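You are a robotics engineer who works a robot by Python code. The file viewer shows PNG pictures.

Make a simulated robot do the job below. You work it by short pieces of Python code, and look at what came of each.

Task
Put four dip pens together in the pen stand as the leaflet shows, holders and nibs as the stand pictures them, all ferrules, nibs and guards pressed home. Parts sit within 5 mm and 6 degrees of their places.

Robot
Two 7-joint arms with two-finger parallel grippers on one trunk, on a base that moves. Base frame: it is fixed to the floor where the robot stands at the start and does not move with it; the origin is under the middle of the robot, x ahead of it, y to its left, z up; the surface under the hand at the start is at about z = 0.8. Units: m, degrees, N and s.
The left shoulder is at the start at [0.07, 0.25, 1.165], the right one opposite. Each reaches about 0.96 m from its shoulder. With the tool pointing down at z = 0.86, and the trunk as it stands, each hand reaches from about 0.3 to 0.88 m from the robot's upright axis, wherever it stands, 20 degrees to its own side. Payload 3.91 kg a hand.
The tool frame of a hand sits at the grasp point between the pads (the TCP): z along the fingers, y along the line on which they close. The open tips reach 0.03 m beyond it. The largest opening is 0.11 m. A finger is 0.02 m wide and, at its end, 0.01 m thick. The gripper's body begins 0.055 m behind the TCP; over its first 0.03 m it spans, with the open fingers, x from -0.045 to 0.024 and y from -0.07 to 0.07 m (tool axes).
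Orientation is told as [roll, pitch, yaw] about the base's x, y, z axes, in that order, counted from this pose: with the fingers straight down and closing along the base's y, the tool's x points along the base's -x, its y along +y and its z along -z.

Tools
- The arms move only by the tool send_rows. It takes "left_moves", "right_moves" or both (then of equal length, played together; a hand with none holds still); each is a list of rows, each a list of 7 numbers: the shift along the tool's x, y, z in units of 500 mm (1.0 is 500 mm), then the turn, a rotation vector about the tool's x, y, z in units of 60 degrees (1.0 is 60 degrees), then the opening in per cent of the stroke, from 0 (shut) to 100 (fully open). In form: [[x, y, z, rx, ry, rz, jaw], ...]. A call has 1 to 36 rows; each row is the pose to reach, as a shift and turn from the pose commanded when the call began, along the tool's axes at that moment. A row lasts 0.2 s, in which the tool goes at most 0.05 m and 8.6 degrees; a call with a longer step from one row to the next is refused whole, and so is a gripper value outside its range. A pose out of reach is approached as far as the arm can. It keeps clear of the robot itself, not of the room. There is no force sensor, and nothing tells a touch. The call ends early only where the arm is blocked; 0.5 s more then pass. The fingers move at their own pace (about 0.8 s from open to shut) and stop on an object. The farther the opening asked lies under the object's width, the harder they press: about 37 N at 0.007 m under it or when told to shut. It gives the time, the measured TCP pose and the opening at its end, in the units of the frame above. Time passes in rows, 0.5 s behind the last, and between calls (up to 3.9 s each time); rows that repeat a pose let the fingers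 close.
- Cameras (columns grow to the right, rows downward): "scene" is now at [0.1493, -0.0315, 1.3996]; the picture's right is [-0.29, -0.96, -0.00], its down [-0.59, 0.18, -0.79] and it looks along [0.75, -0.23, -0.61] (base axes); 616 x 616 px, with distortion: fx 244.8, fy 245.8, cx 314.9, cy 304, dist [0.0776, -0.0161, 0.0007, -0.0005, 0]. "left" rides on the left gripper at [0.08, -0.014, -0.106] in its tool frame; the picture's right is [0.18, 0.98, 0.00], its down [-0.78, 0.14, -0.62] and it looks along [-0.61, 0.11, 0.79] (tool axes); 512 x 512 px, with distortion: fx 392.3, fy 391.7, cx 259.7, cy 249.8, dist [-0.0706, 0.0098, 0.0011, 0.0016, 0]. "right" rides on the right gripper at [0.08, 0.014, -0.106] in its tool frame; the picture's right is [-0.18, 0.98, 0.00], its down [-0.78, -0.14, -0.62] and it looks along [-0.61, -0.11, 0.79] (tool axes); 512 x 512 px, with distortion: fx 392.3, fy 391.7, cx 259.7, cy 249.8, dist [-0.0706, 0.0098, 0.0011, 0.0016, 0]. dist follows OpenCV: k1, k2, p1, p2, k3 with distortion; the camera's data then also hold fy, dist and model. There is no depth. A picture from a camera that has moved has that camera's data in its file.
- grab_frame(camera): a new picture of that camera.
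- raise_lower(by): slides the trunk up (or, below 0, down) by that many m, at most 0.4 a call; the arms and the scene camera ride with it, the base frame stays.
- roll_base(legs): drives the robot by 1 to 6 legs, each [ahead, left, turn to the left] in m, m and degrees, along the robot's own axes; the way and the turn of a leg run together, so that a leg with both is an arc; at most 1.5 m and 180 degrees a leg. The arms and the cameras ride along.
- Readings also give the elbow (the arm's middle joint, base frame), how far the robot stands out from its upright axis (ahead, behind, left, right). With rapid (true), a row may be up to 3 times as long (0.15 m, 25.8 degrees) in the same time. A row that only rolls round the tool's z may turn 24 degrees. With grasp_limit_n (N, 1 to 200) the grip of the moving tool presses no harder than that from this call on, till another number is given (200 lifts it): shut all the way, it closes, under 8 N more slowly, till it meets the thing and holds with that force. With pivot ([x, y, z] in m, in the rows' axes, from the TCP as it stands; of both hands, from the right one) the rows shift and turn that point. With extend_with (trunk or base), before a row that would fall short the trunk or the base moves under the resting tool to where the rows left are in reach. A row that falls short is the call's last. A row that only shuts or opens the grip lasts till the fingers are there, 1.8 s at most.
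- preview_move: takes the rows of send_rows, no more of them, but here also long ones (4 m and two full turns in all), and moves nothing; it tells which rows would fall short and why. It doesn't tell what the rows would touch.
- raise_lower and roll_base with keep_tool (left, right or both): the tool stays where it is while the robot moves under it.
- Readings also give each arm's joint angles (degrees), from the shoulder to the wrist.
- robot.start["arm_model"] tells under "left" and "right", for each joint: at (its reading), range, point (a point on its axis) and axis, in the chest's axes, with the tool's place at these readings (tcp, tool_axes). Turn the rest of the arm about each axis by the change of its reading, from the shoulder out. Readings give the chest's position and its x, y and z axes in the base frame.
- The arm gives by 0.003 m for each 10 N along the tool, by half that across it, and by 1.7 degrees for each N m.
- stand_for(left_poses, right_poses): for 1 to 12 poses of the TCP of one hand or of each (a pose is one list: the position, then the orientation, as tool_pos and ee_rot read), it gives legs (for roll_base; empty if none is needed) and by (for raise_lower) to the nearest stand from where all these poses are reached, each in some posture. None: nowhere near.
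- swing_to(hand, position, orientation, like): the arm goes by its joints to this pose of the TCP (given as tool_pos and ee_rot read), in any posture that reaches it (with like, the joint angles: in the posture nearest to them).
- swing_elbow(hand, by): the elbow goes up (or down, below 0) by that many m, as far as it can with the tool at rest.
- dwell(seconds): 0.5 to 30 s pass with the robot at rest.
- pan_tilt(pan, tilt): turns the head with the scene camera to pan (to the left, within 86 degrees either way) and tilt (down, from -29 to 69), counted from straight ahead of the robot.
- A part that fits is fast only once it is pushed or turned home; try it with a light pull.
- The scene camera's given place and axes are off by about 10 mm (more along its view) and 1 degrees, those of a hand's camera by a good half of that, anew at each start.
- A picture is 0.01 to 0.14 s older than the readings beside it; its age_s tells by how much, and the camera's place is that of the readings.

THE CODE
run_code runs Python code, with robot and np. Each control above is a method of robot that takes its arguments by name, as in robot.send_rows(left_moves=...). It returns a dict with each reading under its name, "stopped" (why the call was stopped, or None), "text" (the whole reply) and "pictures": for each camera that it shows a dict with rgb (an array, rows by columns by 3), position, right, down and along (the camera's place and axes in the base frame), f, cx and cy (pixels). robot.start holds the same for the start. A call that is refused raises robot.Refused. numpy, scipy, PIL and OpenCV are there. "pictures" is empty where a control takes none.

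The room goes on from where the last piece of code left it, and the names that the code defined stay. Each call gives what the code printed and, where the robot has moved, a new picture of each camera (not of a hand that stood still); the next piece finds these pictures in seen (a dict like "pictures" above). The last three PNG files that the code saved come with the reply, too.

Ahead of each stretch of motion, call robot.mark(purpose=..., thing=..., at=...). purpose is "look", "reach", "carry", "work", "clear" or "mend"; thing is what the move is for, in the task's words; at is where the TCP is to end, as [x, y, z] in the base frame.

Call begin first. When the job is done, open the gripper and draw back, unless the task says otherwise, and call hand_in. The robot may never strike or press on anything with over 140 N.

Request:
begin()

```text
The code runs in /workdir/runs/start0.
t: 0.0
left_tool_pos: [0.6774, -0.0094, 1.0814]
left_ee_rot: [0.1, 0.1, 0.1]
left_opening: 0.1098
left_joint angles: [82.2, 4.0, -57.4, 67.1, 68.5, -115.4, 55.9]
left_elbow: [0.4696, 0.2645, 1.1202]
right_tool_pos: [0.432, -0.5414, 1.1166]
right_ee_rot: [0.1, 0.0, 0.0]
right_opening: 0.1099
right_joint angles: [45.8, 85.4, -20.6, 108.6, 95.2, -114.9, 22.2]
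right_elbow: [0.1102, -0.6481, 1.1515]
trunk travel left (down, up): [-0.6, 0.34]
robot x, y, heading: [0.0007, 0.0006, -0.1]
stands out: [0.733, 0.29, 0.344, 0.721]
chest position: [0.0033, -0.0019, 1.1652]
chest axes: [[1.0, 0.0, -0.0036], [0.0, 1.0, 0.002], [0.0036, -0.002, 1.0]]
head pan, tilt: [-17.0, 37.7]
at 0 s; pictures: scene, right, left
```

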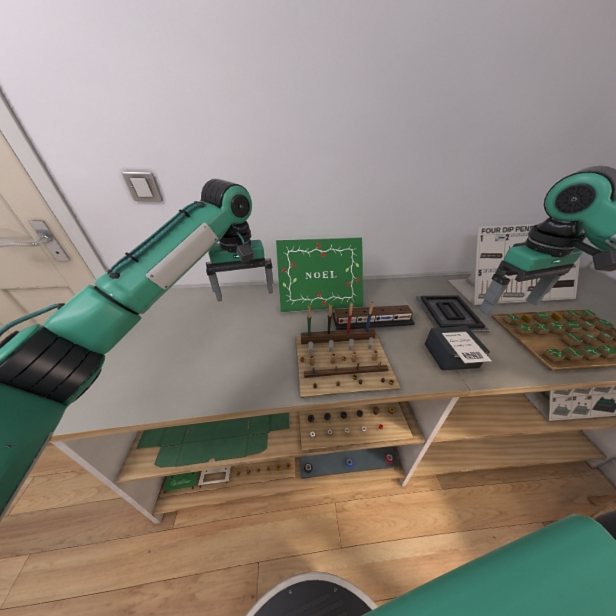

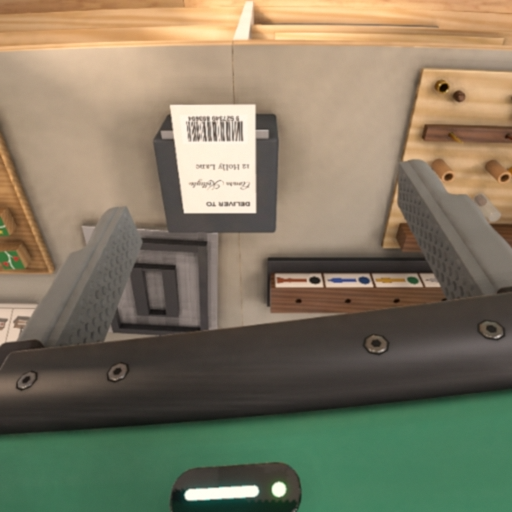

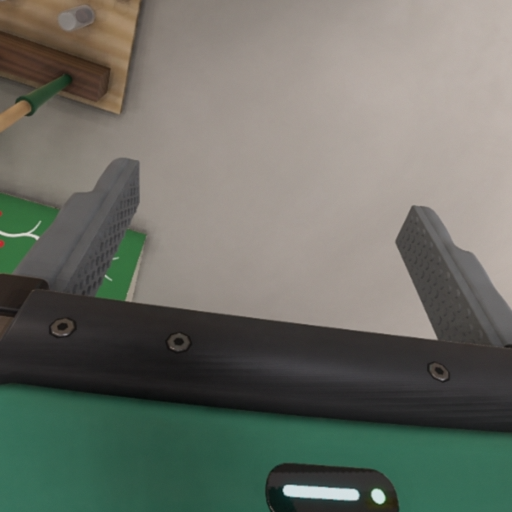

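```python
import numpy as np, cv2, os, json
from PIL import Image
print(os.getcwd())
S=robot.start
print(S.keys())
for k,v in S['pictures'].items():
    print(k,{a:(b if a!='rgb' else b.shape) for a,b in v.items()})
print(S['arm_model'])
def save(img,name,box=None,z=1):
    if box is not None:
        img=img[box[1]:box[3],box[0]:box[2]]
    if z!=1: img=cv2.resize(img,None,fx=z,fy=z,interpolation=cv2.INTER_CUBIC)
    Image.fromarray(np.asarray(img).astype(np.uint8)).save(name)
sc=S['pictures']['scene']['rgb']
save(sc,'a.png',(280,280,440,410),6)
save(sc,'b.png',(456,210,616,340),6)
```

```text
/workdir/runs/start0
dict_keys(['stopped', 'text', 't', 'left_tool_pos', 'left_ee_rot', 'left_opening', 'left_joint angles', 'left_elbow', 'right_tool_pos', 'right_ee_rot', 'right_opening', 'right_joint angles', 'right_elbow', 'trunk travel left (down, up)', 'robot x, y, heading', 'stands out', 'chest position', 'chest axes', 'head pan, tilt', 'pictures', 'arm_model'])
scene {'position': array([ 0.1493, -0.0315,  1.3996]), 'right': array([-2.917e-01, -9.565e-01, -9.000e-04]), 'down': array([-0.5878,  0.18  , -0.7887]), 'along': array([ 0.7546, -0.2295, -0.6147]), 'f': 244.8, 'cx': 314.9, 'cy': 304.0, 'fy': 245.8, 'dist': array([ 0.0776, -0.0161,  0.0007, -0.0005,  0.    ]), 'model': 'radial', 'age_s': 0.03, 'rgb': (616, 616, 3)}
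right {'position': array([ 0.354 , -0.5287,  1.223 ]), 'right': array([0.1782, 0.984 , 0.0018]), 'down': array([ 0.777 , -0.1418,  0.6133]), 'along': array([ 0.6037, -0.1079, -0.7899]), 'f': 392.3, 'cx': 259.7, 'cy': 249.8, 'fy': 391.7, 'dist': array([-0.0706,  0.0098,  0.0011,  0.0016,  0.    ]), 'model': 'radial', 'age_s': 0.045, 'rgb': (512, 512, 3)}
left {'position': array([ 0.5975, -0.0245,  1.1878]), 'right': array([-0.1797,  0.9837,  0.0017]), 'down': array([0.7759, 0.1406, 0.615 ]), 'along': array([ 0.6048,  0.1118, -0.7885]), 'f': 392.3, 'cx': 259.7, 'cy': 249.8, 'fy': 391.7, 'dist': array([-0.0706,  0.0098,  0.0011,  0.0016,  0.    ]), 'model': 'radial', 'age_s': 0.052, 'rgb': (512, 512, 3)}
{'left': {'at': [82.19, 4.02, -57.41, 67.06, 68.46, -115.43, 55.87], 'range': [[-66.0, 170.0], [-23.0, 147.0], [-147.0, 147.0], [2.0, 144.0], [-164.0, 164.0], [-115.0, 115.0], [-172.0, 172.0]], 'point': [[0.0658, 0.1768, 0.0002], [0.0658, 0.2524, 0.0001], [0.1844, 0.2607, -0.0158], [0.4639, 0.2635, -0.0422], [0.5408, 0.183, 0.0027], [0.6679, -0.0046, 0.1121], [0.6682, -0.0048, 0.0571]], 'axis': [[0.0, -1.0, 0.002], [0.1322, 0.002, 0.9912], [-0.9888, -0.0698, 0.132], [-0.074, -0.539, -0.8391], [-0.5049, 0.7458, -0.4346], [-0.8271, -0.562, -0.0036], [-0.0062, 0.0027, 1.0]], 'slides': [False, False, False, False, False, False, False], 'tcp': [0.6691, -0.0051, -0.0779], 'tool_axes': [[-1.0, -0.0012, -0.0062], [-0.0011, 1.0, -0.0027], [0.0062, -0.0027, -1.0]]}, 'right': {'at': [45.8, 85.45, -20.59, 108.57, 95.15, -114.86, 22.24], 'range': [[-66.0, 170.0], [-23.0, 147.0], [-147.0, 147.0], [2.0, 144.0], [-164.0, 164.0], [-115.0, 115.0], [-172.0, 172.0]], 'point': [[0.0657, -0.172, 0.0009], [0.0657, -0.2476, 0.0011], [0.0726, -0.3673, -0.0053], [0.1066, -0.6458, -0.0116], [0.2126,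 -0.6237, 0.0404], [0.4232, -0.537, 0.1472], [0.4236, -0.5371, 0.0922]], 'axis': [[0.0, -1.0, 0.002], [-0.6945, -0.0015, -0.7195], [0.0571, -0.997, -0.0531], [-0.4271, -0.0725, 0.9013], [0.8372, 0.3448, 0.4245], [0.3785, -0.9256, 0.0053], [0.0062, -0.0032, -1.0]], 'slides': [False, False, False, False, False, False, False], 'tcp': [0.4244, -0.5376, -0.0428], 'tool_axes': [[-1.0, -0.0001, -0.0062], [-0.0001, 1.0, -0.0032], [0.0062, -0.0032, -1.0]]}}
at 0 s; pictures: a.png, b.png
```

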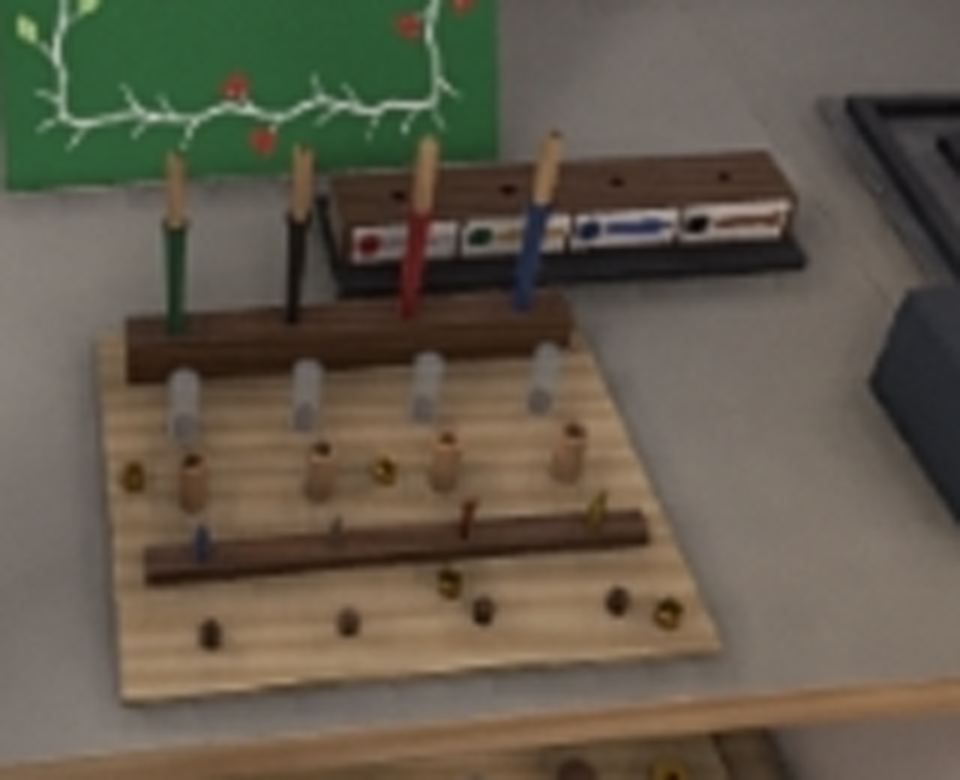

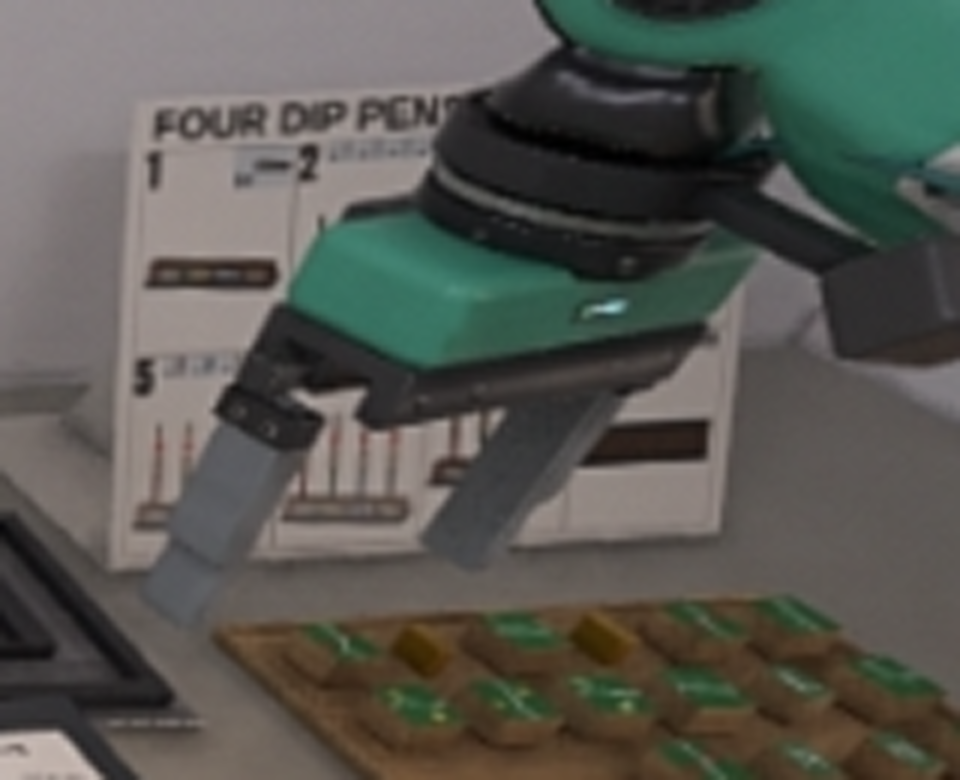

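```python
from scipy.spatial.transform import Rotation as Rot
def camK(c): return np.array([[c['f'],0,c['cx']],[0,c.get('fy',c['f']),c['cy']],[0,0,1.]])
def camR(c):
    M=np.stack([c['right'],c['down'],c['along']],1).astype(float)
    u,s,vt=np.linalg.svd(M); return u@vt
def ray(c,u,v):
    p=cv2.undistortPointsIter(np.array([[[u,v]]],float),camK(c),np.array(c['dist'],float),None,None,(3,100,1e-10))[0,0]
    d=camR(c)@np.array([p[0],p[1],1.]); return d/np.linalg.norm(d)
def onz(c,u,v,z):
    d=ray(c,u,v); o=np.array(c['position']); return o+d*(z-o[2])/d[2]
def proj(c,P):
    P=np.atleast_2d(np.array(P,float)); Q=(P-c['position'])@camR(c)
    return cv2.projectPoints(Q,np.zeros(3),np.zeros(3),camK(c),np.array(c['dist'],float))[0][:,0]
def tri(obs):
    A=np.zeros((3,3));b=np.zeros(3)
    for c,u,v in obs:
        d=ray(c,u,v);M=np.eye(3)-np.outer(d,d);A+=M;b+=M@c['position']
    P=np.linalg.solve(A,b)
    return P,[np.round(proj(c,P)[0]-[u,v],1) for c,u,v in obs]
np.set_printoptions(precision=4,suppress=True,linewidth=150)
c0=S['pictures']['scene'];r0=S['pictures']['right'];l0=S['pictures']['left']
for n,p in dict(leafBL=(475,304),leafBR=(576,299),boardFL=(300,397),boardFR=(400,388),boardBL=(296,337),standFL=(336,329),standFR=(414,324),edge=(300,409),edge2=(455,392),noelL=(281,311),noelR=(363,306),box=(443,370)).items():
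    print(n,onz(c0,*p,0.8))
print(tri([(c0,400,388),(r0,422,68)]))
print(tri([(c0,414,324),(r0,266,259)]))
print(tri([(c0,296,337),(l0,121,113)]))
save(r0['rgb'],'a.png',(256,50,512,330),4)
save(l0['rgb'],'b.png',(0,0,200,200),4)
```

```text
leafBL [ 0.7041 -0.8486  0.8   ]
leafBR [ 0.6219 -1.2258  0.8   ]
boardFL [ 0.5133 -0.1005  0.8   ]
boardFR [ 0.461  -0.3696  0.8   ]
boardBL [ 0.7306 -0.1412  0.8   ]
standFL [ 0.7272 -0.2848  0.8   ]
standFR [ 0.6714 -0.5598  0.8   ]
edge [ 0.4815 -0.0926  0.8   ]
edge2 [ 0.4113 -0.5026  0.8   ]
noelL [ 0.8818 -0.1183  0.8   ]
noelR [ 0.8178 -0.4325  0.8   ]
box [ 0.4786 -0.5213  0.8   ]
(array([ 0.4739, -0.3777,  0.7853]), [array([-1.1, -1.6]), array([-1.4, -4.5])])
(array([ 0.7019, -0.5834,  0.7778]), [array([-0.9, -2.2]), array([-1.2, -5.7])])
(array([ 0.761 , -0.1467,  0.7686]), [array([-0.,  0.]), array([-0.2,  0. ])])
at 0 s; pictures: a.png, b.png
```

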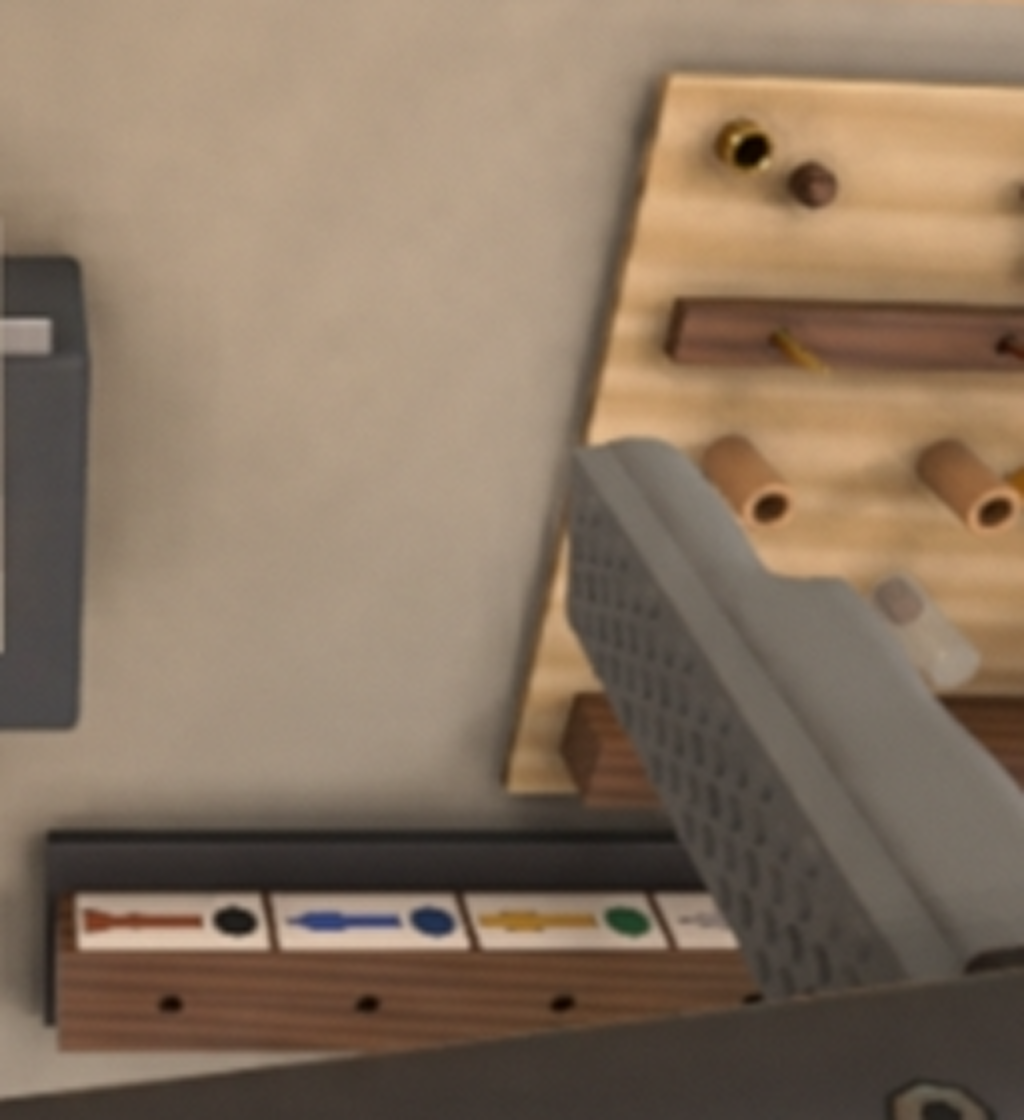

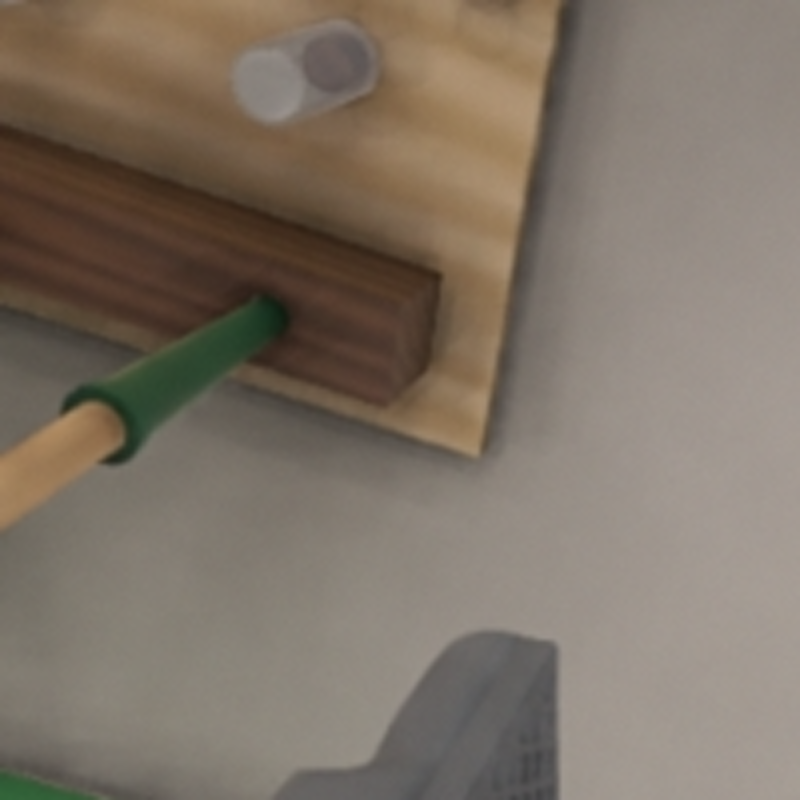

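```python
R0=np.diag([-1.,1,-1])
def R_of(rpy): return Rot.from_euler('xyz',rpy,degrees=True).as_matrix()@R0
def rpy_of(R): return Rot.from_matrix(R@R0).as_euler('xyz',degrees=True)
last=dict(S)
cmd={h:[np.array(S[h+'_tool_pos'],float),R_of(S[h+'_ee_rot']),100.] for h in('left','right')}
def meas(h,r=None):
    r=r or last
    return np.array(r[h+'_tool_pos'],float),R_of(r[h+'_ee_rot'])
for h in('left','right'):
    p,R=meas(h);c=S['pictures'][h]
    print(h,R.T@(c['position']-p),R.T@c['right'],R.T@c['down'],R.T@c['along'])
def rel(h,p,R,j):
    p0,Rr,_=cmd[h]
    return list(Rr.T@(p-p0)/0.5)+list(np.degrees(Rot.from_matrix(Rr.T@R).as_rotvec())/60)+[float(j)]
def seg(a,b,step=0.04,ang=7.,n=None):
    rv=Rot.from_matrix(a[1].T@b[1]).as_rotvec()
    if n is None: n=max(1,int(np.ceil(max(np.linalg.norm(b[0]-a[0])/step,np.degrees(np.linalg.norm(rv))/ang)-1e-9)))
    return [[a[0]+(b[0]-a[0])*t,a[1]@Rot.from_rotvec(rv*t).as_matrix(),a[2]+(b[2]-a[2])*t] for t in np.arange(1,n+1)/n]
def look_R(h,vdir,px=(260,150),up=(0,0,1)):
    # tool orientation such that pixel px of hand camera h looks along vdir, picture's down = world's up
    p,R=meas(h,S);c=S['pictures'][h]
    d=R.T@ray(c,*px);dn=R.T@c['down']
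    v=np.array(vdir,float);v/=np.linalg.norm(v)
    def fr(a,b):
        b=b-a*(a@b);b/=np.linalg.norm(b);return np.stack([a,b,np.cross(a,b)],1)
    return fr(v,np.array(up,float))@fr(d,dn).T
camoff={h:meas(h,S)[1].T@(S['pictures'][h]['position']-meas(h,S)[0]) for h in('left','right')}
for z in (0.775,):
    A=onz(c0,475,304,z);B=onz(c0,576,299,z);print(A,B,np.linalg.norm(A-B))
ctr=(A+B)/2+np.array([0.03,0,0.13])
v=np.array([0.86,-0.36,-0.36]);v/=np.linalg.norm(v)
Rl=look_R('right',v);cp=ctr-0.42*v;pl=cp-Rl@camoff['right']
print(ctr,cp,pl,rpy_of(Rl))
rows=[rel('right',*w) for w in seg(cmd['right'],[pl,Rl,100])]
print(len(rows));print(robot.preview_move(right_moves=rows)['text'])
```

```text
left [ 0.0801 -0.0148 -0.1063] [0.178  0.984  0.0003] [-0.7751  0.1403 -0.6161] [-0.6064  0.1094  0.7876]
right [ 0.078   0.0129 -0.1064] [-0.1782  0.984  -0.0001] [-0.777  -0.1407 -0.6135] [-0.6037 -0.1093  0.7897]
[ 0.7273 -0.8826  0.775 ] [ 0.6416 -1.2756  0.775 ] 0.4021631778773917
[ 0.7144 -1.0791  0.905 ] [ 0.353  -0.9278  1.0563] [ 0.4745 -0.9775  1.0379] [-10.2546 -44.4863  -8.285 ]
12
every row is in reach
at 0 s; pictures: scene
```

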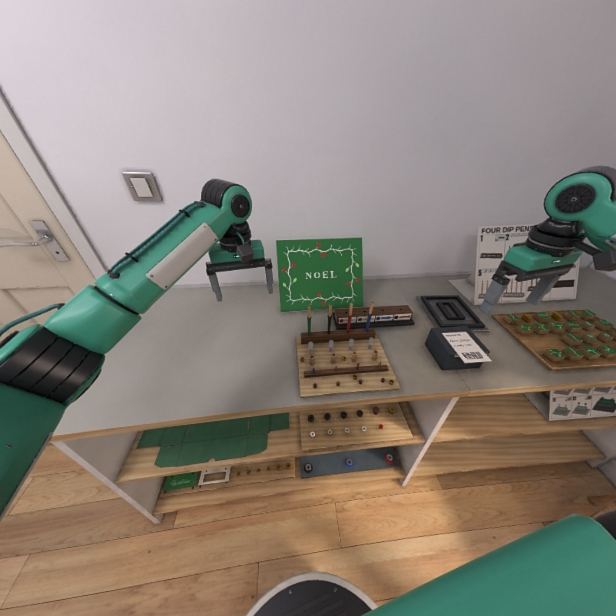

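```python
log=[]
def play(**paths):
    global last
    kw={k:paths.pop(k) for k in list(paths) if k not in('left','right')}
    n=max(len(p) for p in paths.values())
    for h in paths: paths[h]=paths[h]+[paths[h][-1]]*(n-len(paths[h]))
    for i in range(0,n,36):
        a={h+'_moves':[rel(h,*w) for w in paths[h][i:i+36]] for h in paths}
        r=robot.send_rows(**a,**kw);last=r
        for h in paths:
            w=paths[h][i:i+36][-1];cmd[h]=[w[0].copy(),w[1].copy(),w[2]]
            p,R=meas(h,r)
            print(h,'t',r['t'],'pos',p,'rpy',r[h+'_ee_rot'],'open',r[h+'_opening'],'err mm',np.round((p-w[0])*1000,1),'deg',np.round(np.degrees(Rot.from_matrix(R@w[1].T).as_rotvec()),2))
        log.append(r)
        if r['stopped']: print('STOPPED',r['stopped'],r['text']);break
    return r
def ease(a,b,step=0.04,ang=7.,n=None):
    rv=Rot.from_matrix(a[1].T@b[1]).as_rotvec()
    if n is None: n=max(1,int(np.ceil(1.25*max(np.linalg.norm(b[0]-a[0])/step,np.degrees(np.linalg.norm(rv))/ang)-1e-9)))
    t=np.arange(1,n+1)/n; t=0.5*t+0.5*(3*t*t-2*t**3)
    return [[a[0]+(b[0]-a[0])*s,a[1]@Rot.from_rotvec(rv*s).as_matrix(),a[2]+(b[2]-a[2])*s] for s in t]
Rl=look_R('right',v,(262,122));cp=ctr-0.45*v;pl=cp-Rl@camoff['right']
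print(pl,rpy_of(Rl))
robot.mark(purpose='look',thing='leaflet',at=list(pl))
r=play(right=ease(cmd['right'],[pl,Rl,100],0.045,8))
print(r['pictures'].keys())
c=robot.grab_frame(camera='right')['pictures']['right']
leaf=c
save(c['rgb'][::-1,::-1],'a.png',(40,220,472,512),3)
```

```text
[ 0.4493 -0.9676  1.0576] [-11.7133 -48.1996  -7.519 ]
right t 3.6 pos [ 0.4496 -0.9687  1.0581] rpy [-11.8, -48.0, -7.8] open 0.1099 err mm [ 0.3 -1.1  0.5] deg [-0.03  0.21 -0.35]
dict_keys([])
at 4 s; pictures: scene, right, a.png
```

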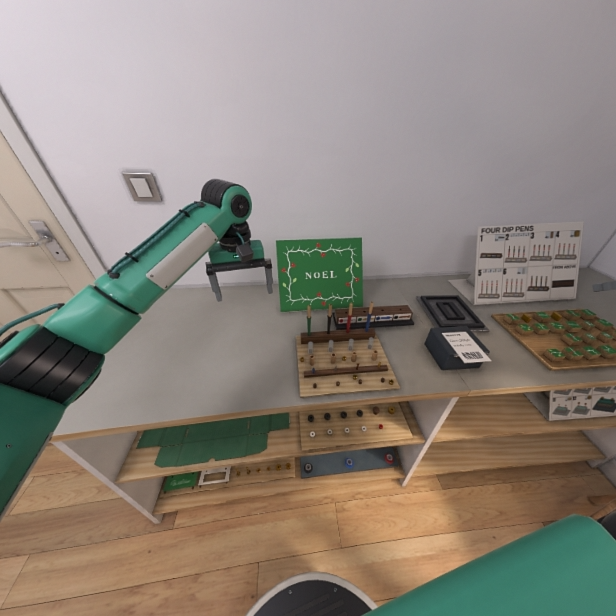

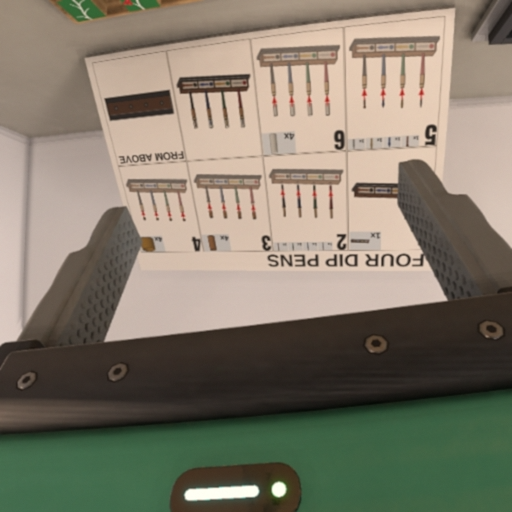

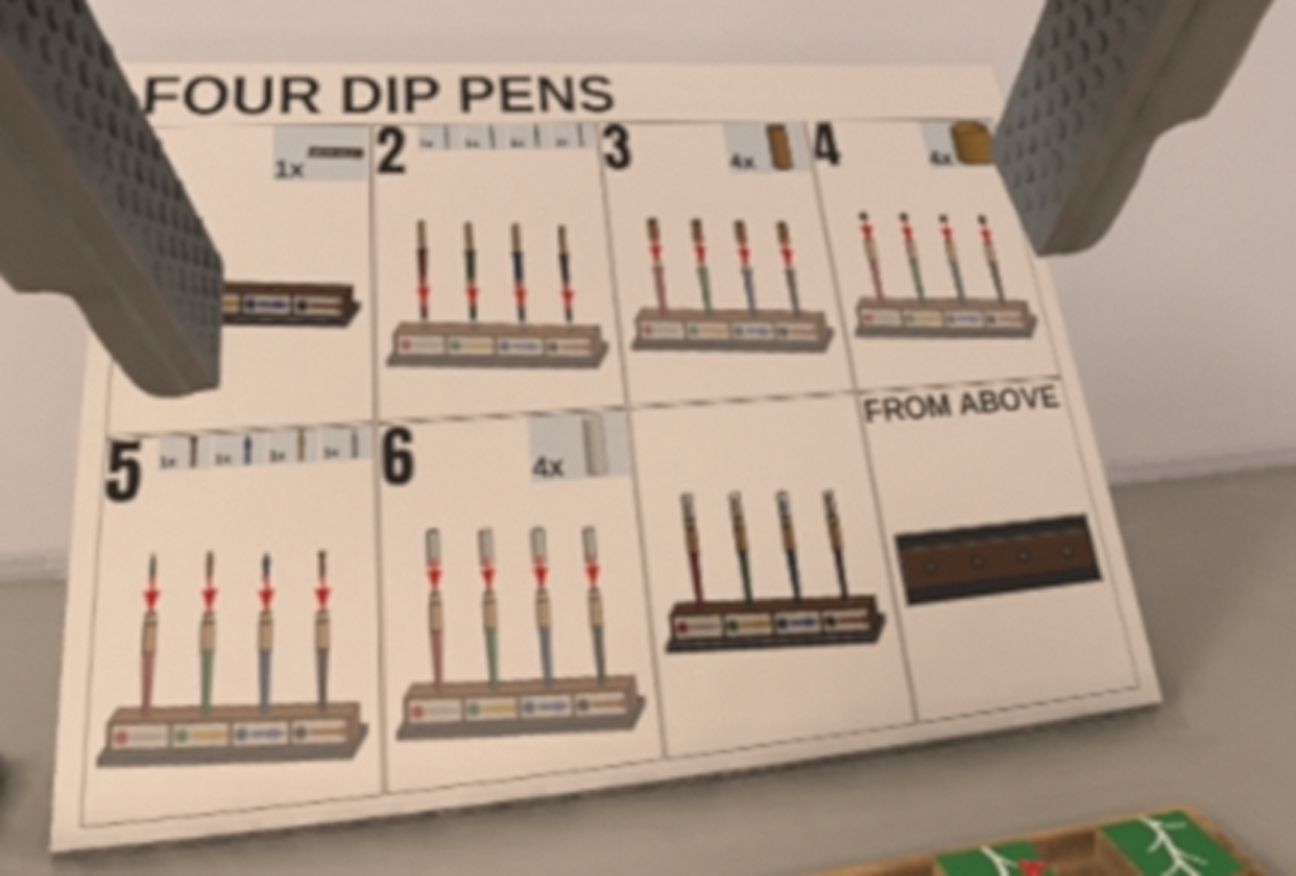

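```python
def grab(cam,n=4):
    cs=[robot.grab_frame(camera=cam)['pictures'][cam] for i in range(n)]
    c=dict(cs[-1]);c['rgb']=np.mean([x['rgb'].astype(np.float32) for x in cs],0)
    return c
def save(img,name,box=None,z=1,gain=1.,sharp=0):
    img=np.asarray(img,np.float32)
    if box is not None: img=img[max(0,box[1]):box[3],max(0,box[0]):box[2]]
    if sharp: img=img+sharp*(img-cv2.GaussianBlur(img,(0,0),1.2))
    if z!=1: img=cv2.resize(img,None,fx=z,fy=z,interpolation=cv2.INTER_CUBIC)
    Image.fromarray(np.clip(img*gain,0,255).astype(np.uint8)).save(name)
leaf=grab('right',8)
im=leaf['rgb'][::-1,::-1]
save(im,'a.png',(160,255,395,350),6,sharp=1)
save(im,'b.png',(65,355,260,485),7,sharp=1)
save(im,'c.png',(245,345,430,450),7,sharp=1)
```

```text
at 4 s; pictures: a.png, b.png, c.png
```

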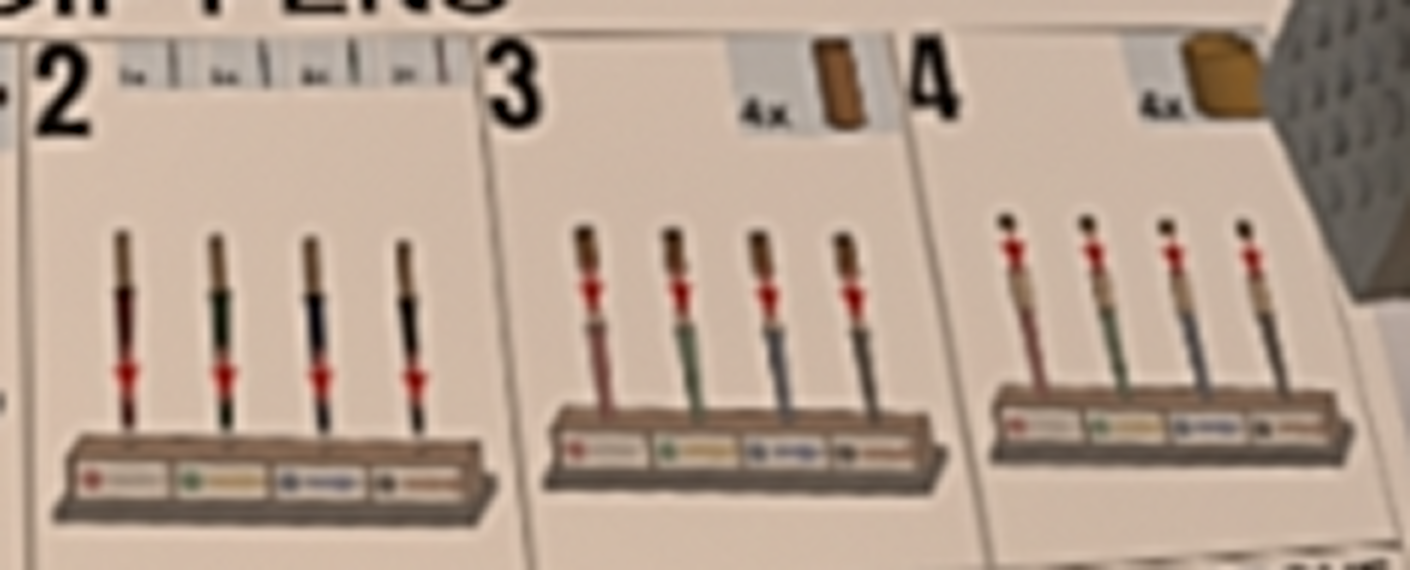

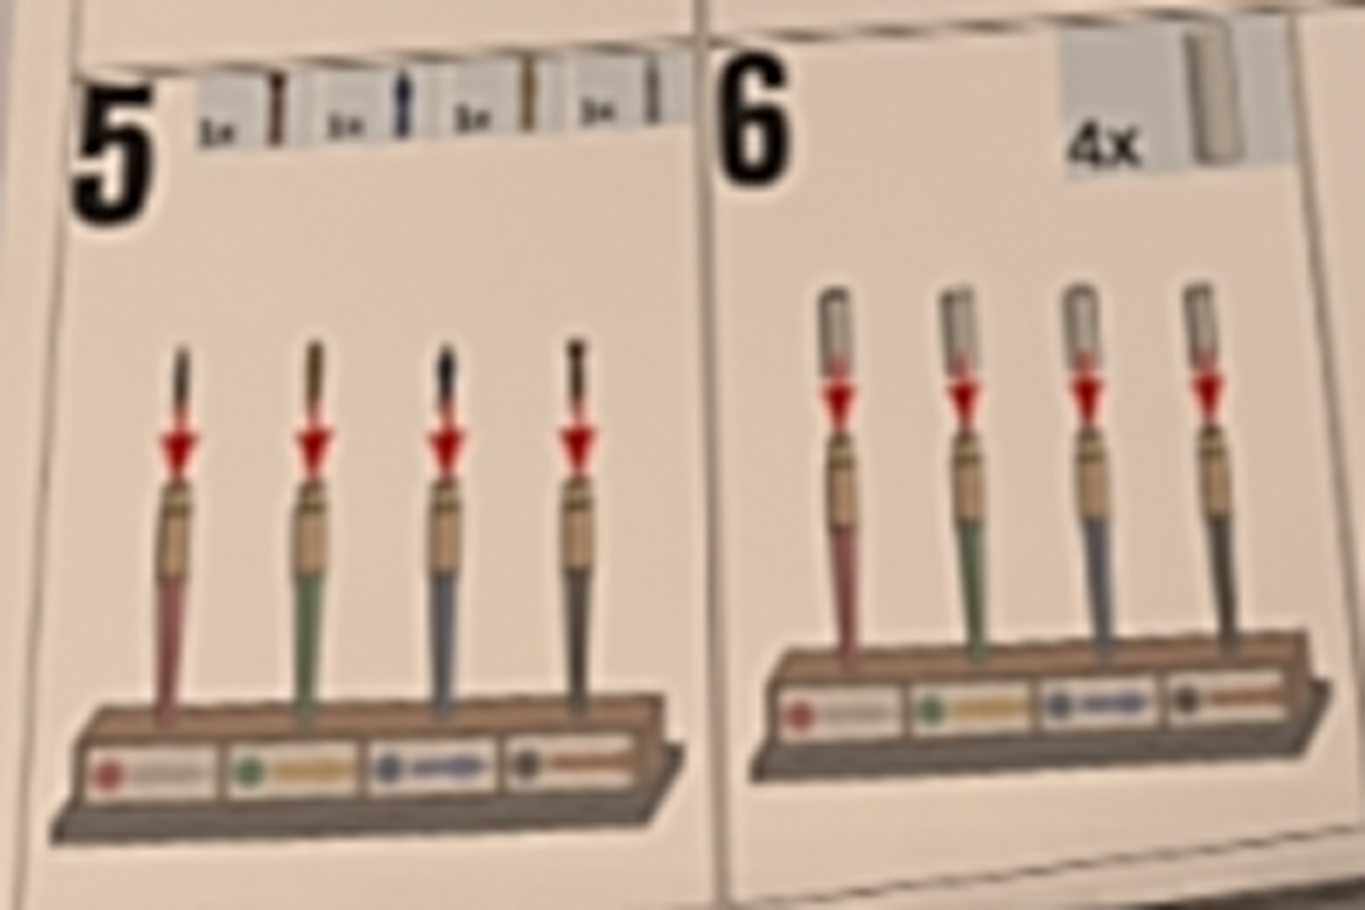

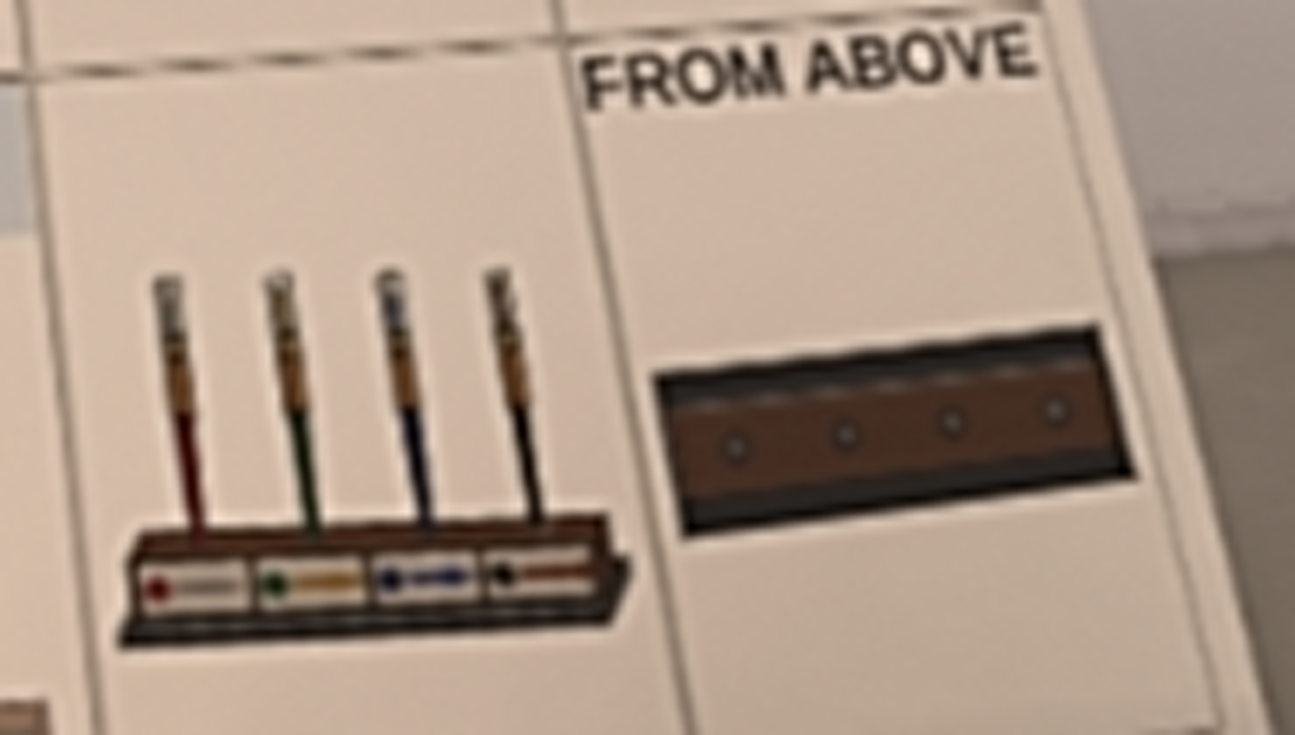

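```python
p,R=meas('right');c=leaf
print(R.T@(c['position']-p),R.T@c['right'],R.T@c['down'],R.T@c['along'])
print(last['text'])
for i in range(3):
    g=robot.grab_frame(camera='right');print(g['text'],g['pictures']['right']['position'],g['pictures']['right']['along'])
AM=S['arm_model']
def fk(h,q,rd=None):
    m=AM[h];T=np.eye(4);pts=[]
    for i in range(7):
        pts.append((T@np.r_[m['point'][i],1])[:3])
        ax=np.array(m['axis'][i]);ax/=np.linalg.norm(ax);pt=np.array(m['point'][i])
        Rr=Rot.from_rotvec(ax*np.radians(q[i]-m['at'][i])).as_matrix()
        A=np.eye(4);A[:3,:3]=Rr;A[:3,3]=pt-Rr@pt;T=T@A
    p=(T@np.r_[m['tcp'],1])[:3];R=T[:3,:3]@np.array(m['tool_axes']).T
    if rd is not None:
        C=np.array(rd['chest axes']).T;o=np.array(rd['chest position'])
        p=C@p+o;R=C@R;pts=[C@x+o for x in pts]
    return p,R,pts
for rd in (S,last):
    p,R,_=fk('right',rd['right_joint angles'],rd);print(p,rd['right_tool_pos'],rpy_of(R))
for z in (0.82,):
    for n,px in dict(h1=(346.5,312.7),h2=(364.5,311.5),h3=(382.8,310.3),h4=(400.8,309.5)).items(): print(n,onz(c0,*px,z))
for a,b in [((400.8,309.5),(298.5,301)),((382.8,310.3),(348,301)),((364.5,311.5),(396.5,301))]: print(tri([(c0,*a),(r0,*b)]))
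```

```text
[ 0.0807  0.0158 -0.1055] [-0.1773  0.9841 -0.003 ] [-0.776  -0.1416 -0.6146] [-0.6053 -0.1068  0.7888]
t: 3.6
left_tool_pos: [0.6773, -0.0095, 1.0813]
left_ee_rot: [0.1, 0.1, 0.1]
left_opening: 0.1098
left_joint angles: [82.2, 4.0, -57.4, 66.9, 68.5, -115.4, 55.8]
left_elbow: [0.4696, 0.2645, 1.1202]
right_tool_pos: [0.4496, -0.9687, 1.0581]
right_ee_rot: [-11.8, -48.0, -7.8]
right_opening: 0.1099
right_joint angles: [54.9, 97.1, -59.4, 54.8, 115.9, -42.8, -37.4]
right_elbow: [0.0503, -0.6475, 1.1912]
right joints allow a turn about the tool's z of: [210.0, -130.0]
trunk travel left (down, up): [-0.6, 0.34]
robot x, y, heading: [0.0007, 0.0006, -0.1]
stands out: [0.733, 0.29, 0.344, 1.04]
chest position: [0.0028, -0.0033, 1.1647]
chest axes: [[1.0, 0.0, -0.0032], [0.0, 1.0, 0.0026], [0.0032, -0.0026, 1.0]]
head pan, tilt: [-17.0, 37.7]
taken [ 0.3275 -0.9146  1.0651] [ 0.9176 -0.394  -0.0522]
taken [ 0.3275 -0.9146  1.0651] [ 0.9176 -0.394  -0.0522]
taken [ 0.3275 -0.9146  1.0651] [ 0.9176 -0.394  -0.0522]
[ 0.4275 -0.5389  1.1195] [0.432, -0.5414, 1.1166] [-0.0204 -0.087   0.1302]
[ 0.4453 -0.9657  1.0622] [0.4496, -0.9687, 1.0581] [-11.8236 -48.1901  -7.5572]
h1 [ 0.7771 -0.344   0.82  ]
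h2 [ 0.7642 -0.4101  0.82  ]
h3 [ 0.7509 -0.4776  0.82  ]
h4 [ 0.7359 -0.5431  0.82  ]
(array([ 0.7446, -0.5446,  0.8256]), [array([-0.6, -2.7]), array([-1. , -7.2])])
(array([ 0.7554, -0.4763,  0.8286]), [array([-0.5, -2.5]), array([-1. , -6.6])])
(array([ 0.768 , -0.4087,  0.829 ]), [array([-0.5, -2.4]), array([-1. , -6.5])])
at 4 s; pictures: none, as the robot has not moved
```

```python
from scipy.optimize import least_squares
poses=[[0.745,-0.545,0.93],[0.745,-0.545,1.06],[0.785,-0.345,0.93],[0.785,-0.345,1.06],[0.72,-0.18,0.93],[0.72,-0.18,1.0],[0.53,-0.13,0.81],[0.49,-0.36,0.81],[0.6,-0.13,0.81],[0.55,-0.3,1.03]]
print(robot.stand_for(right_poses=[p+[0,0,-11] for p in poses])['text'])
def ik(h,p,R,q0,dz=0,dx=0):
    rd={'chest axes':S['chest axes'],'chest position':np.array(S['chest position'])+[dx,0,dz]}
    rg=np.array(AM[h]['range'])
    def f(q):
        a,B,_=fk(h,q,rd)
        return np.r_[(a-p)*1000,np.degrees(Rot.from_matrix(B@R.T).as_rotvec())*5,(q-rg.mean(1))/(rg[:,1]-rg[:,0])*1.0]
    s=least_squares(f,np.clip(q0,rg[:,0]+1,rg[:,1]-1),bounds=(rg[:,0],rg[:,1]))
    return s.x,np.linalg.norm(s.fun[:6])
for dz in (0,0.08,0.15):
    print('dz',dz)
    for p in poses:
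        q,e=ik('right',np.array(p),R_of([0,0,-11]),np.array(S['right_joint angles']),dz)
        print(p,np.round(q),round(e,2))
```

```text
legs: [[0.15, 0.0, 0.0]]
by: 0.0
dz 0
[0.745, -0.545, 0.93] [  68.   33.  -26.   39.   37. -103.   -1.] 0.0
[0.745, -0.545, 1.06] [  79.   32.  -24.   37.   32. -113.   -2.] 0.0
[0.785, -0.345, 0.93] [  69.   22.  -38.   46.   44. -104.   20.] 0.0
[0.785, -0.345, 1.06] [  79.   21.  -36.   45.   44. -114.   19.] 0.0
[0.72, -0.18, 0.93] [  68.   22.  -57.   69.   62. -104.   49.] 0.0
[0.72, -0.18, 1.0] [  75.   22.  -57.   70.   66. -109.   50.] 0.0
[0.53, -0.13, 0.81] [ 55.  34. -70. 104.  62. -96.  75.] 0.0
[0.49, -0.36, 0.81] [ 40.  62. -54. 112.  67. -88.  54.] 0.0
[0.6, -0.13, 0.81] [ 57.  28. -67.  91.  61. -96.  66.] 0.0
[0.55, -0.3, 1.03] [  72.   53.  -57.  108.   84. -110.   62.] 0.0
dz 0.08
[0.745, -0.545, 0.93] [ 63.  30. -22.  34.  33. -95.  -3.] 0.0
[0.745, -0.545, 1.06] [  72.   33.  -26.   40.   37. -107.   -0.] 0.0
[0.785, -0.345, 0.93] [ 63.  20. -35.  42.  40. -97.  17.] 0.0
[0.785, -0.345, 1.06] [  73.   22.  -38.   47.   45. -108.   20.] 0.0
[0.72, -0.18, 0.93] [ 62.  21. -55.  66.  56. -99.  46.] 0.0
[0.72, -0.18, 1.0] [  68.   22.  -57.   69.   61. -104.   48.] 0.0
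[0.53, -0.13, 0.81] [ 46.  31. -68.  98.  53. -91.  70.] 0.0
[0.49, -0.36, 0.81] [ 34.  59. -56. 105.  60. -81.  51.] 0.0
[0.6, -0.13, 0.81] [ 49.  25. -64.  85.  53. -91.  61.] 0.0
[0.55, -0.3, 1.03] [  62.   53.  -58.  108.   77. -104.   60.] 0.0
dz 0.15
[0.745, -0.545, 0.93] [ 63.  26. -13.  22.  23. -86.  -8.] 0.0
[0.745, -0.545, 1.06] [  66.   33.  -25.   38.   37. -101.   -1.] 0.0
[0.785, -0.345, 0.93] [ 60.  16. -29.  34.  32. -90.  13.] 0.0
[0.785, -0.345, 1.06] [  67.   22.  -37.   46.   43. -102.   20.] 0.0
[0.72, -0.18, 0.93] [ 56.  18. -53.  61.  50. -94.  42.] 0.0
[0.72, -0.18, 1.0] [ 62.  21. -55.  66.  56. -99.  46.] 0.0
[0.53, -0.13, 0.81] [ 39.  28. -66.  90.  46. -86.  65.] 0.0
[0.49, -0.36, 0.81] [ 29.  54. -56.  98.  55. -75.  49.] 0.0
[0.6, -0.13, 0.81] [ 42.  22. -62.  77.  47. -85.  56.] 0.0
[0.55, -0.3, 1.03] [ 55.  52. -58. 107.  71. -98.  58.] 0.0
at 4 s; pictures: scene
```

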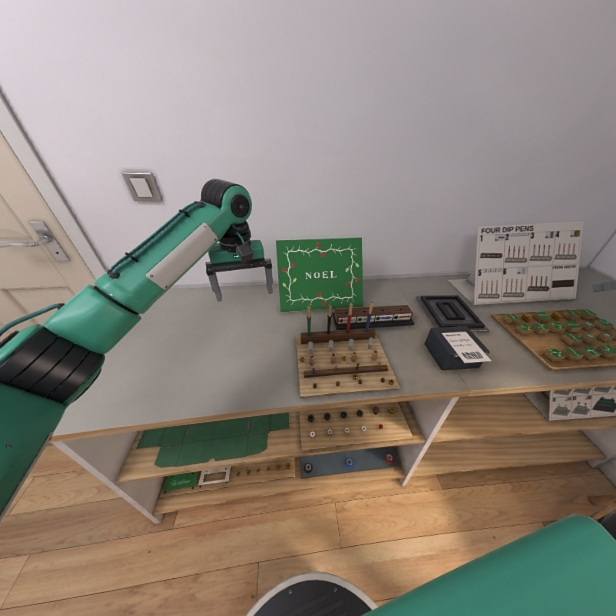

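```python
def cam2tool(h,c):
    # tool pose from the camera's data (nominal mount)
    sg=1 if h=='right' else -1
    return c['position']-camR(c)@MR[h].T@np.array([0.08,sg*0.014,-0.106]), camR(c)@MR[h].T
MR={}
def orth(M):
    u,s,vt=np.linalg.svd(M);return u@vt
MR['right']=orth((meas('right',S)[1].T@camR(r0)+meas('right')[1].T@camR(leaf))/2)
MR['left']=orth(meas('left',S)[1].T@camR(l0))
print(cam2tool('right',r0)[0],S['right_tool_pos'],cam2tool('right',leaf)[0],cmd['right'][0])
robot.mark(purpose='reach',thing='blue holder',at=[0.56,-0.43,1.07])
r=robot.raise_lower(by=0.08);last=r;print(r['text'])
for h in cmd: cmd[h][0]=cmd[h][0]+[0,0,0.08]
RD=R_of([0,0,-11])
vL=np.array([0.76,-0.45,0.93])-np.array([0.70,0.16,1.02])
RL=look_R('left',vL,(255,170));pL=np.array([0.70,0.16,1.02])-RL@camoff['left'];print(pL,rpy_of(RL))
PR=ease(cmd['right'],[np.array([0.56,-0.43,1.07]),RD,100],0.045,8)
PL=ease(cmd['left'],[pL,RL,100],0.045,8)
n=max(len(PR),len(PL));print(n)
PR=ease(cmd['right'],[np.array([0.56,-0.43,1.07]),RD,100],n=n)
PL=ease(cmd['left'],[pL,RL,100],n=n)
print(robot.preview_move(right_moves=[rel('right',*w) for w in PR],left_moves=[rel('left',*w) for w in PL])['text'])
```

```text
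[ 0.4339 -0.5427  1.1169] [0.432, -0.5414, 1.1166] [ 0.4501 -0.9669  1.0571] [ 0.4493 -0.9676  1.0576]
t: 5.2
left_tool_pos: [0.6776, -0.0098, 1.1603]
left_ee_rot: [0.2, 0.2, 0.1]
left_opening: 0.1098
left_joint angles: [82.0, 4.1, -57.4, 67.1, 68.4, -115.5, 55.8]
left_elbow: [0.4636, 0.2621, 1.1984]
right_tool_pos: [0.4511, -0.967, 1.1384]
right_ee_rot: [-11.7, -47.9, -7.7]
right_opening: 0.1099
right_joint angles: [56.0, 97.1, -60.4, 55.0, 115.6, -42.7, -37.2]
right_elbow: [0.0512, -0.6491, 1.2721]
trunk travel left (down, up): [-0.68, 0.26]
robot x, y, heading: [0.0007, 0.0006, -0.1]
stands out: [0.734, 0.29, 0.344, 1.04]
chest position: [0.0035, -0.0032, 1.2443]
chest axes: [[1.0, 0.0, -0.0035], [0.0, 1.0, 0.0028], [0.0035, -0.0028, 1.0]]
head pan, tilt: [-17.0, 37.7]
[0.715  0.0271 1.0262] [  14.2957  -53.884  -101.2035]
17
every row is in reach
at 5 s; pictures: scene, right, left
```

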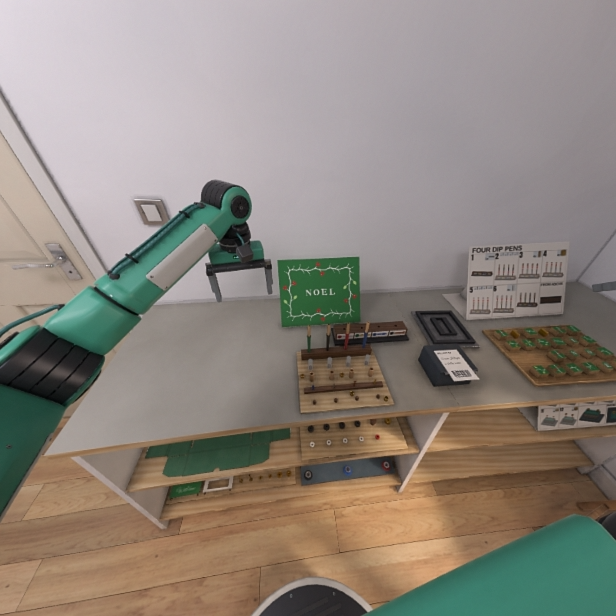

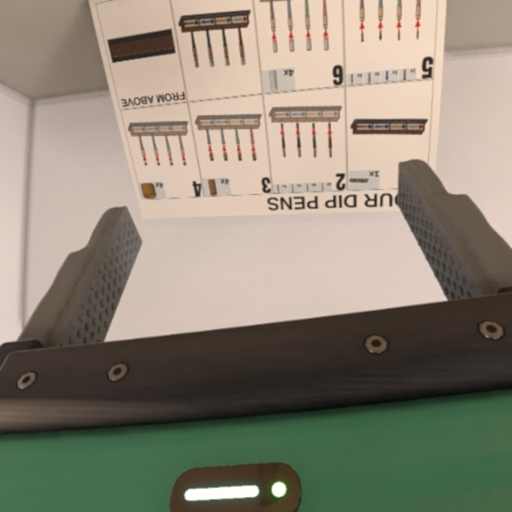

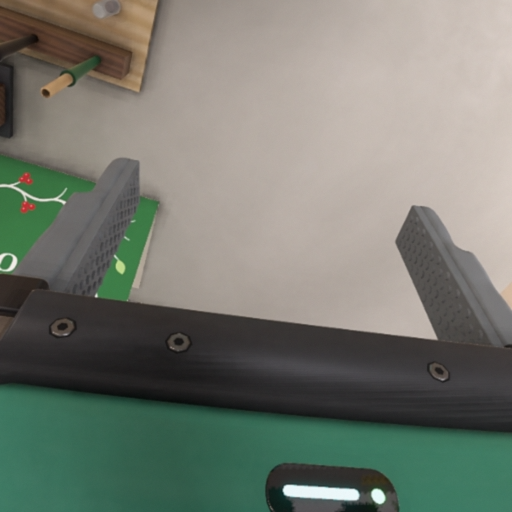

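```python
c1=seen['scene'];l1=seen['left'];r1=seen['right']
r=play(right=PR,left=PL)
V={}
V['A']=grab('right',6);LA=grab('left',6)
print(cam2tool('right',V['A'])[0],rpy_of(cam2tool('right',V['A'])[1]))
print(r['text'])
save(V['A']['rgb'],'a.png',(0,0,512,330),3,sharp=0.7)
save(LA['rgb'][::-1,::-1],'b.png',(100,200,412,512),4,sharp=0.7)
```

```text
right t 9.7 pos [ 0.5609 -0.4297  1.0692] rpy [-0.1, 0.1, -11.2] open 0.1099 err mm [ 0.9  0.3 -0.8] deg [-0.08  0.12 -0.2 ]
left t 9.7 pos [0.714  0.0293 1.0286] rpy [14.7, -54.1, -101.6] open 0.1098 err mm [-1.   2.2  2.4] deg [-0.26 -0.19 -0.07]
[ 0.5603 -0.4299  1.069 ] [ -0.2837  -0.0277 -11.2932]
t: 9.7
left_tool_pos: [0.714, 0.0293, 1.0286]
left_ee_rot: [14.7, -54.1, -101.6]
left_opening: 0.1098
left_joint angles: [57.6, 22.5, -49.5, 75.2, 94.0, -66.2, -60.8]
left_elbow: [0.3934, 0.3916, 1.0535]
right_tool_pos: [0.5609, -0.4297, 1.0692]
right_ee_rot: [-0.1, 0.1, -11.2]
right_opening: 0.1099
right_joint angles: [59.9, 63.2, -48.0, 101.7, 79.4, -106.6, 43.3]
right_elbow: [0.2422, -0.6034, 1.1602]
left joints allow a turn about the tool's z of: [110.0, -230.0]
right joints allow a turn about the tool's z of: [130.0, -210.0]
trunk travel left (down, up): [-0.68, 0.26]
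robot x, y, heading: [0.0007, 0.0006, -0.1]
stands out: [0.784, 0.29, 0.475, 0.684]
chest position: [0.0054, -0.0023, 1.2447]
chest axes: [[1.0, 0.0001, -0.004], [-0.0001, 1.0, 0.0011], [0.004, -0.0011, 1.0]]
head pan, tilt: [-17.0, 37.7]
at 10 s; pictures: scene, right, left, a.png, b.png
```

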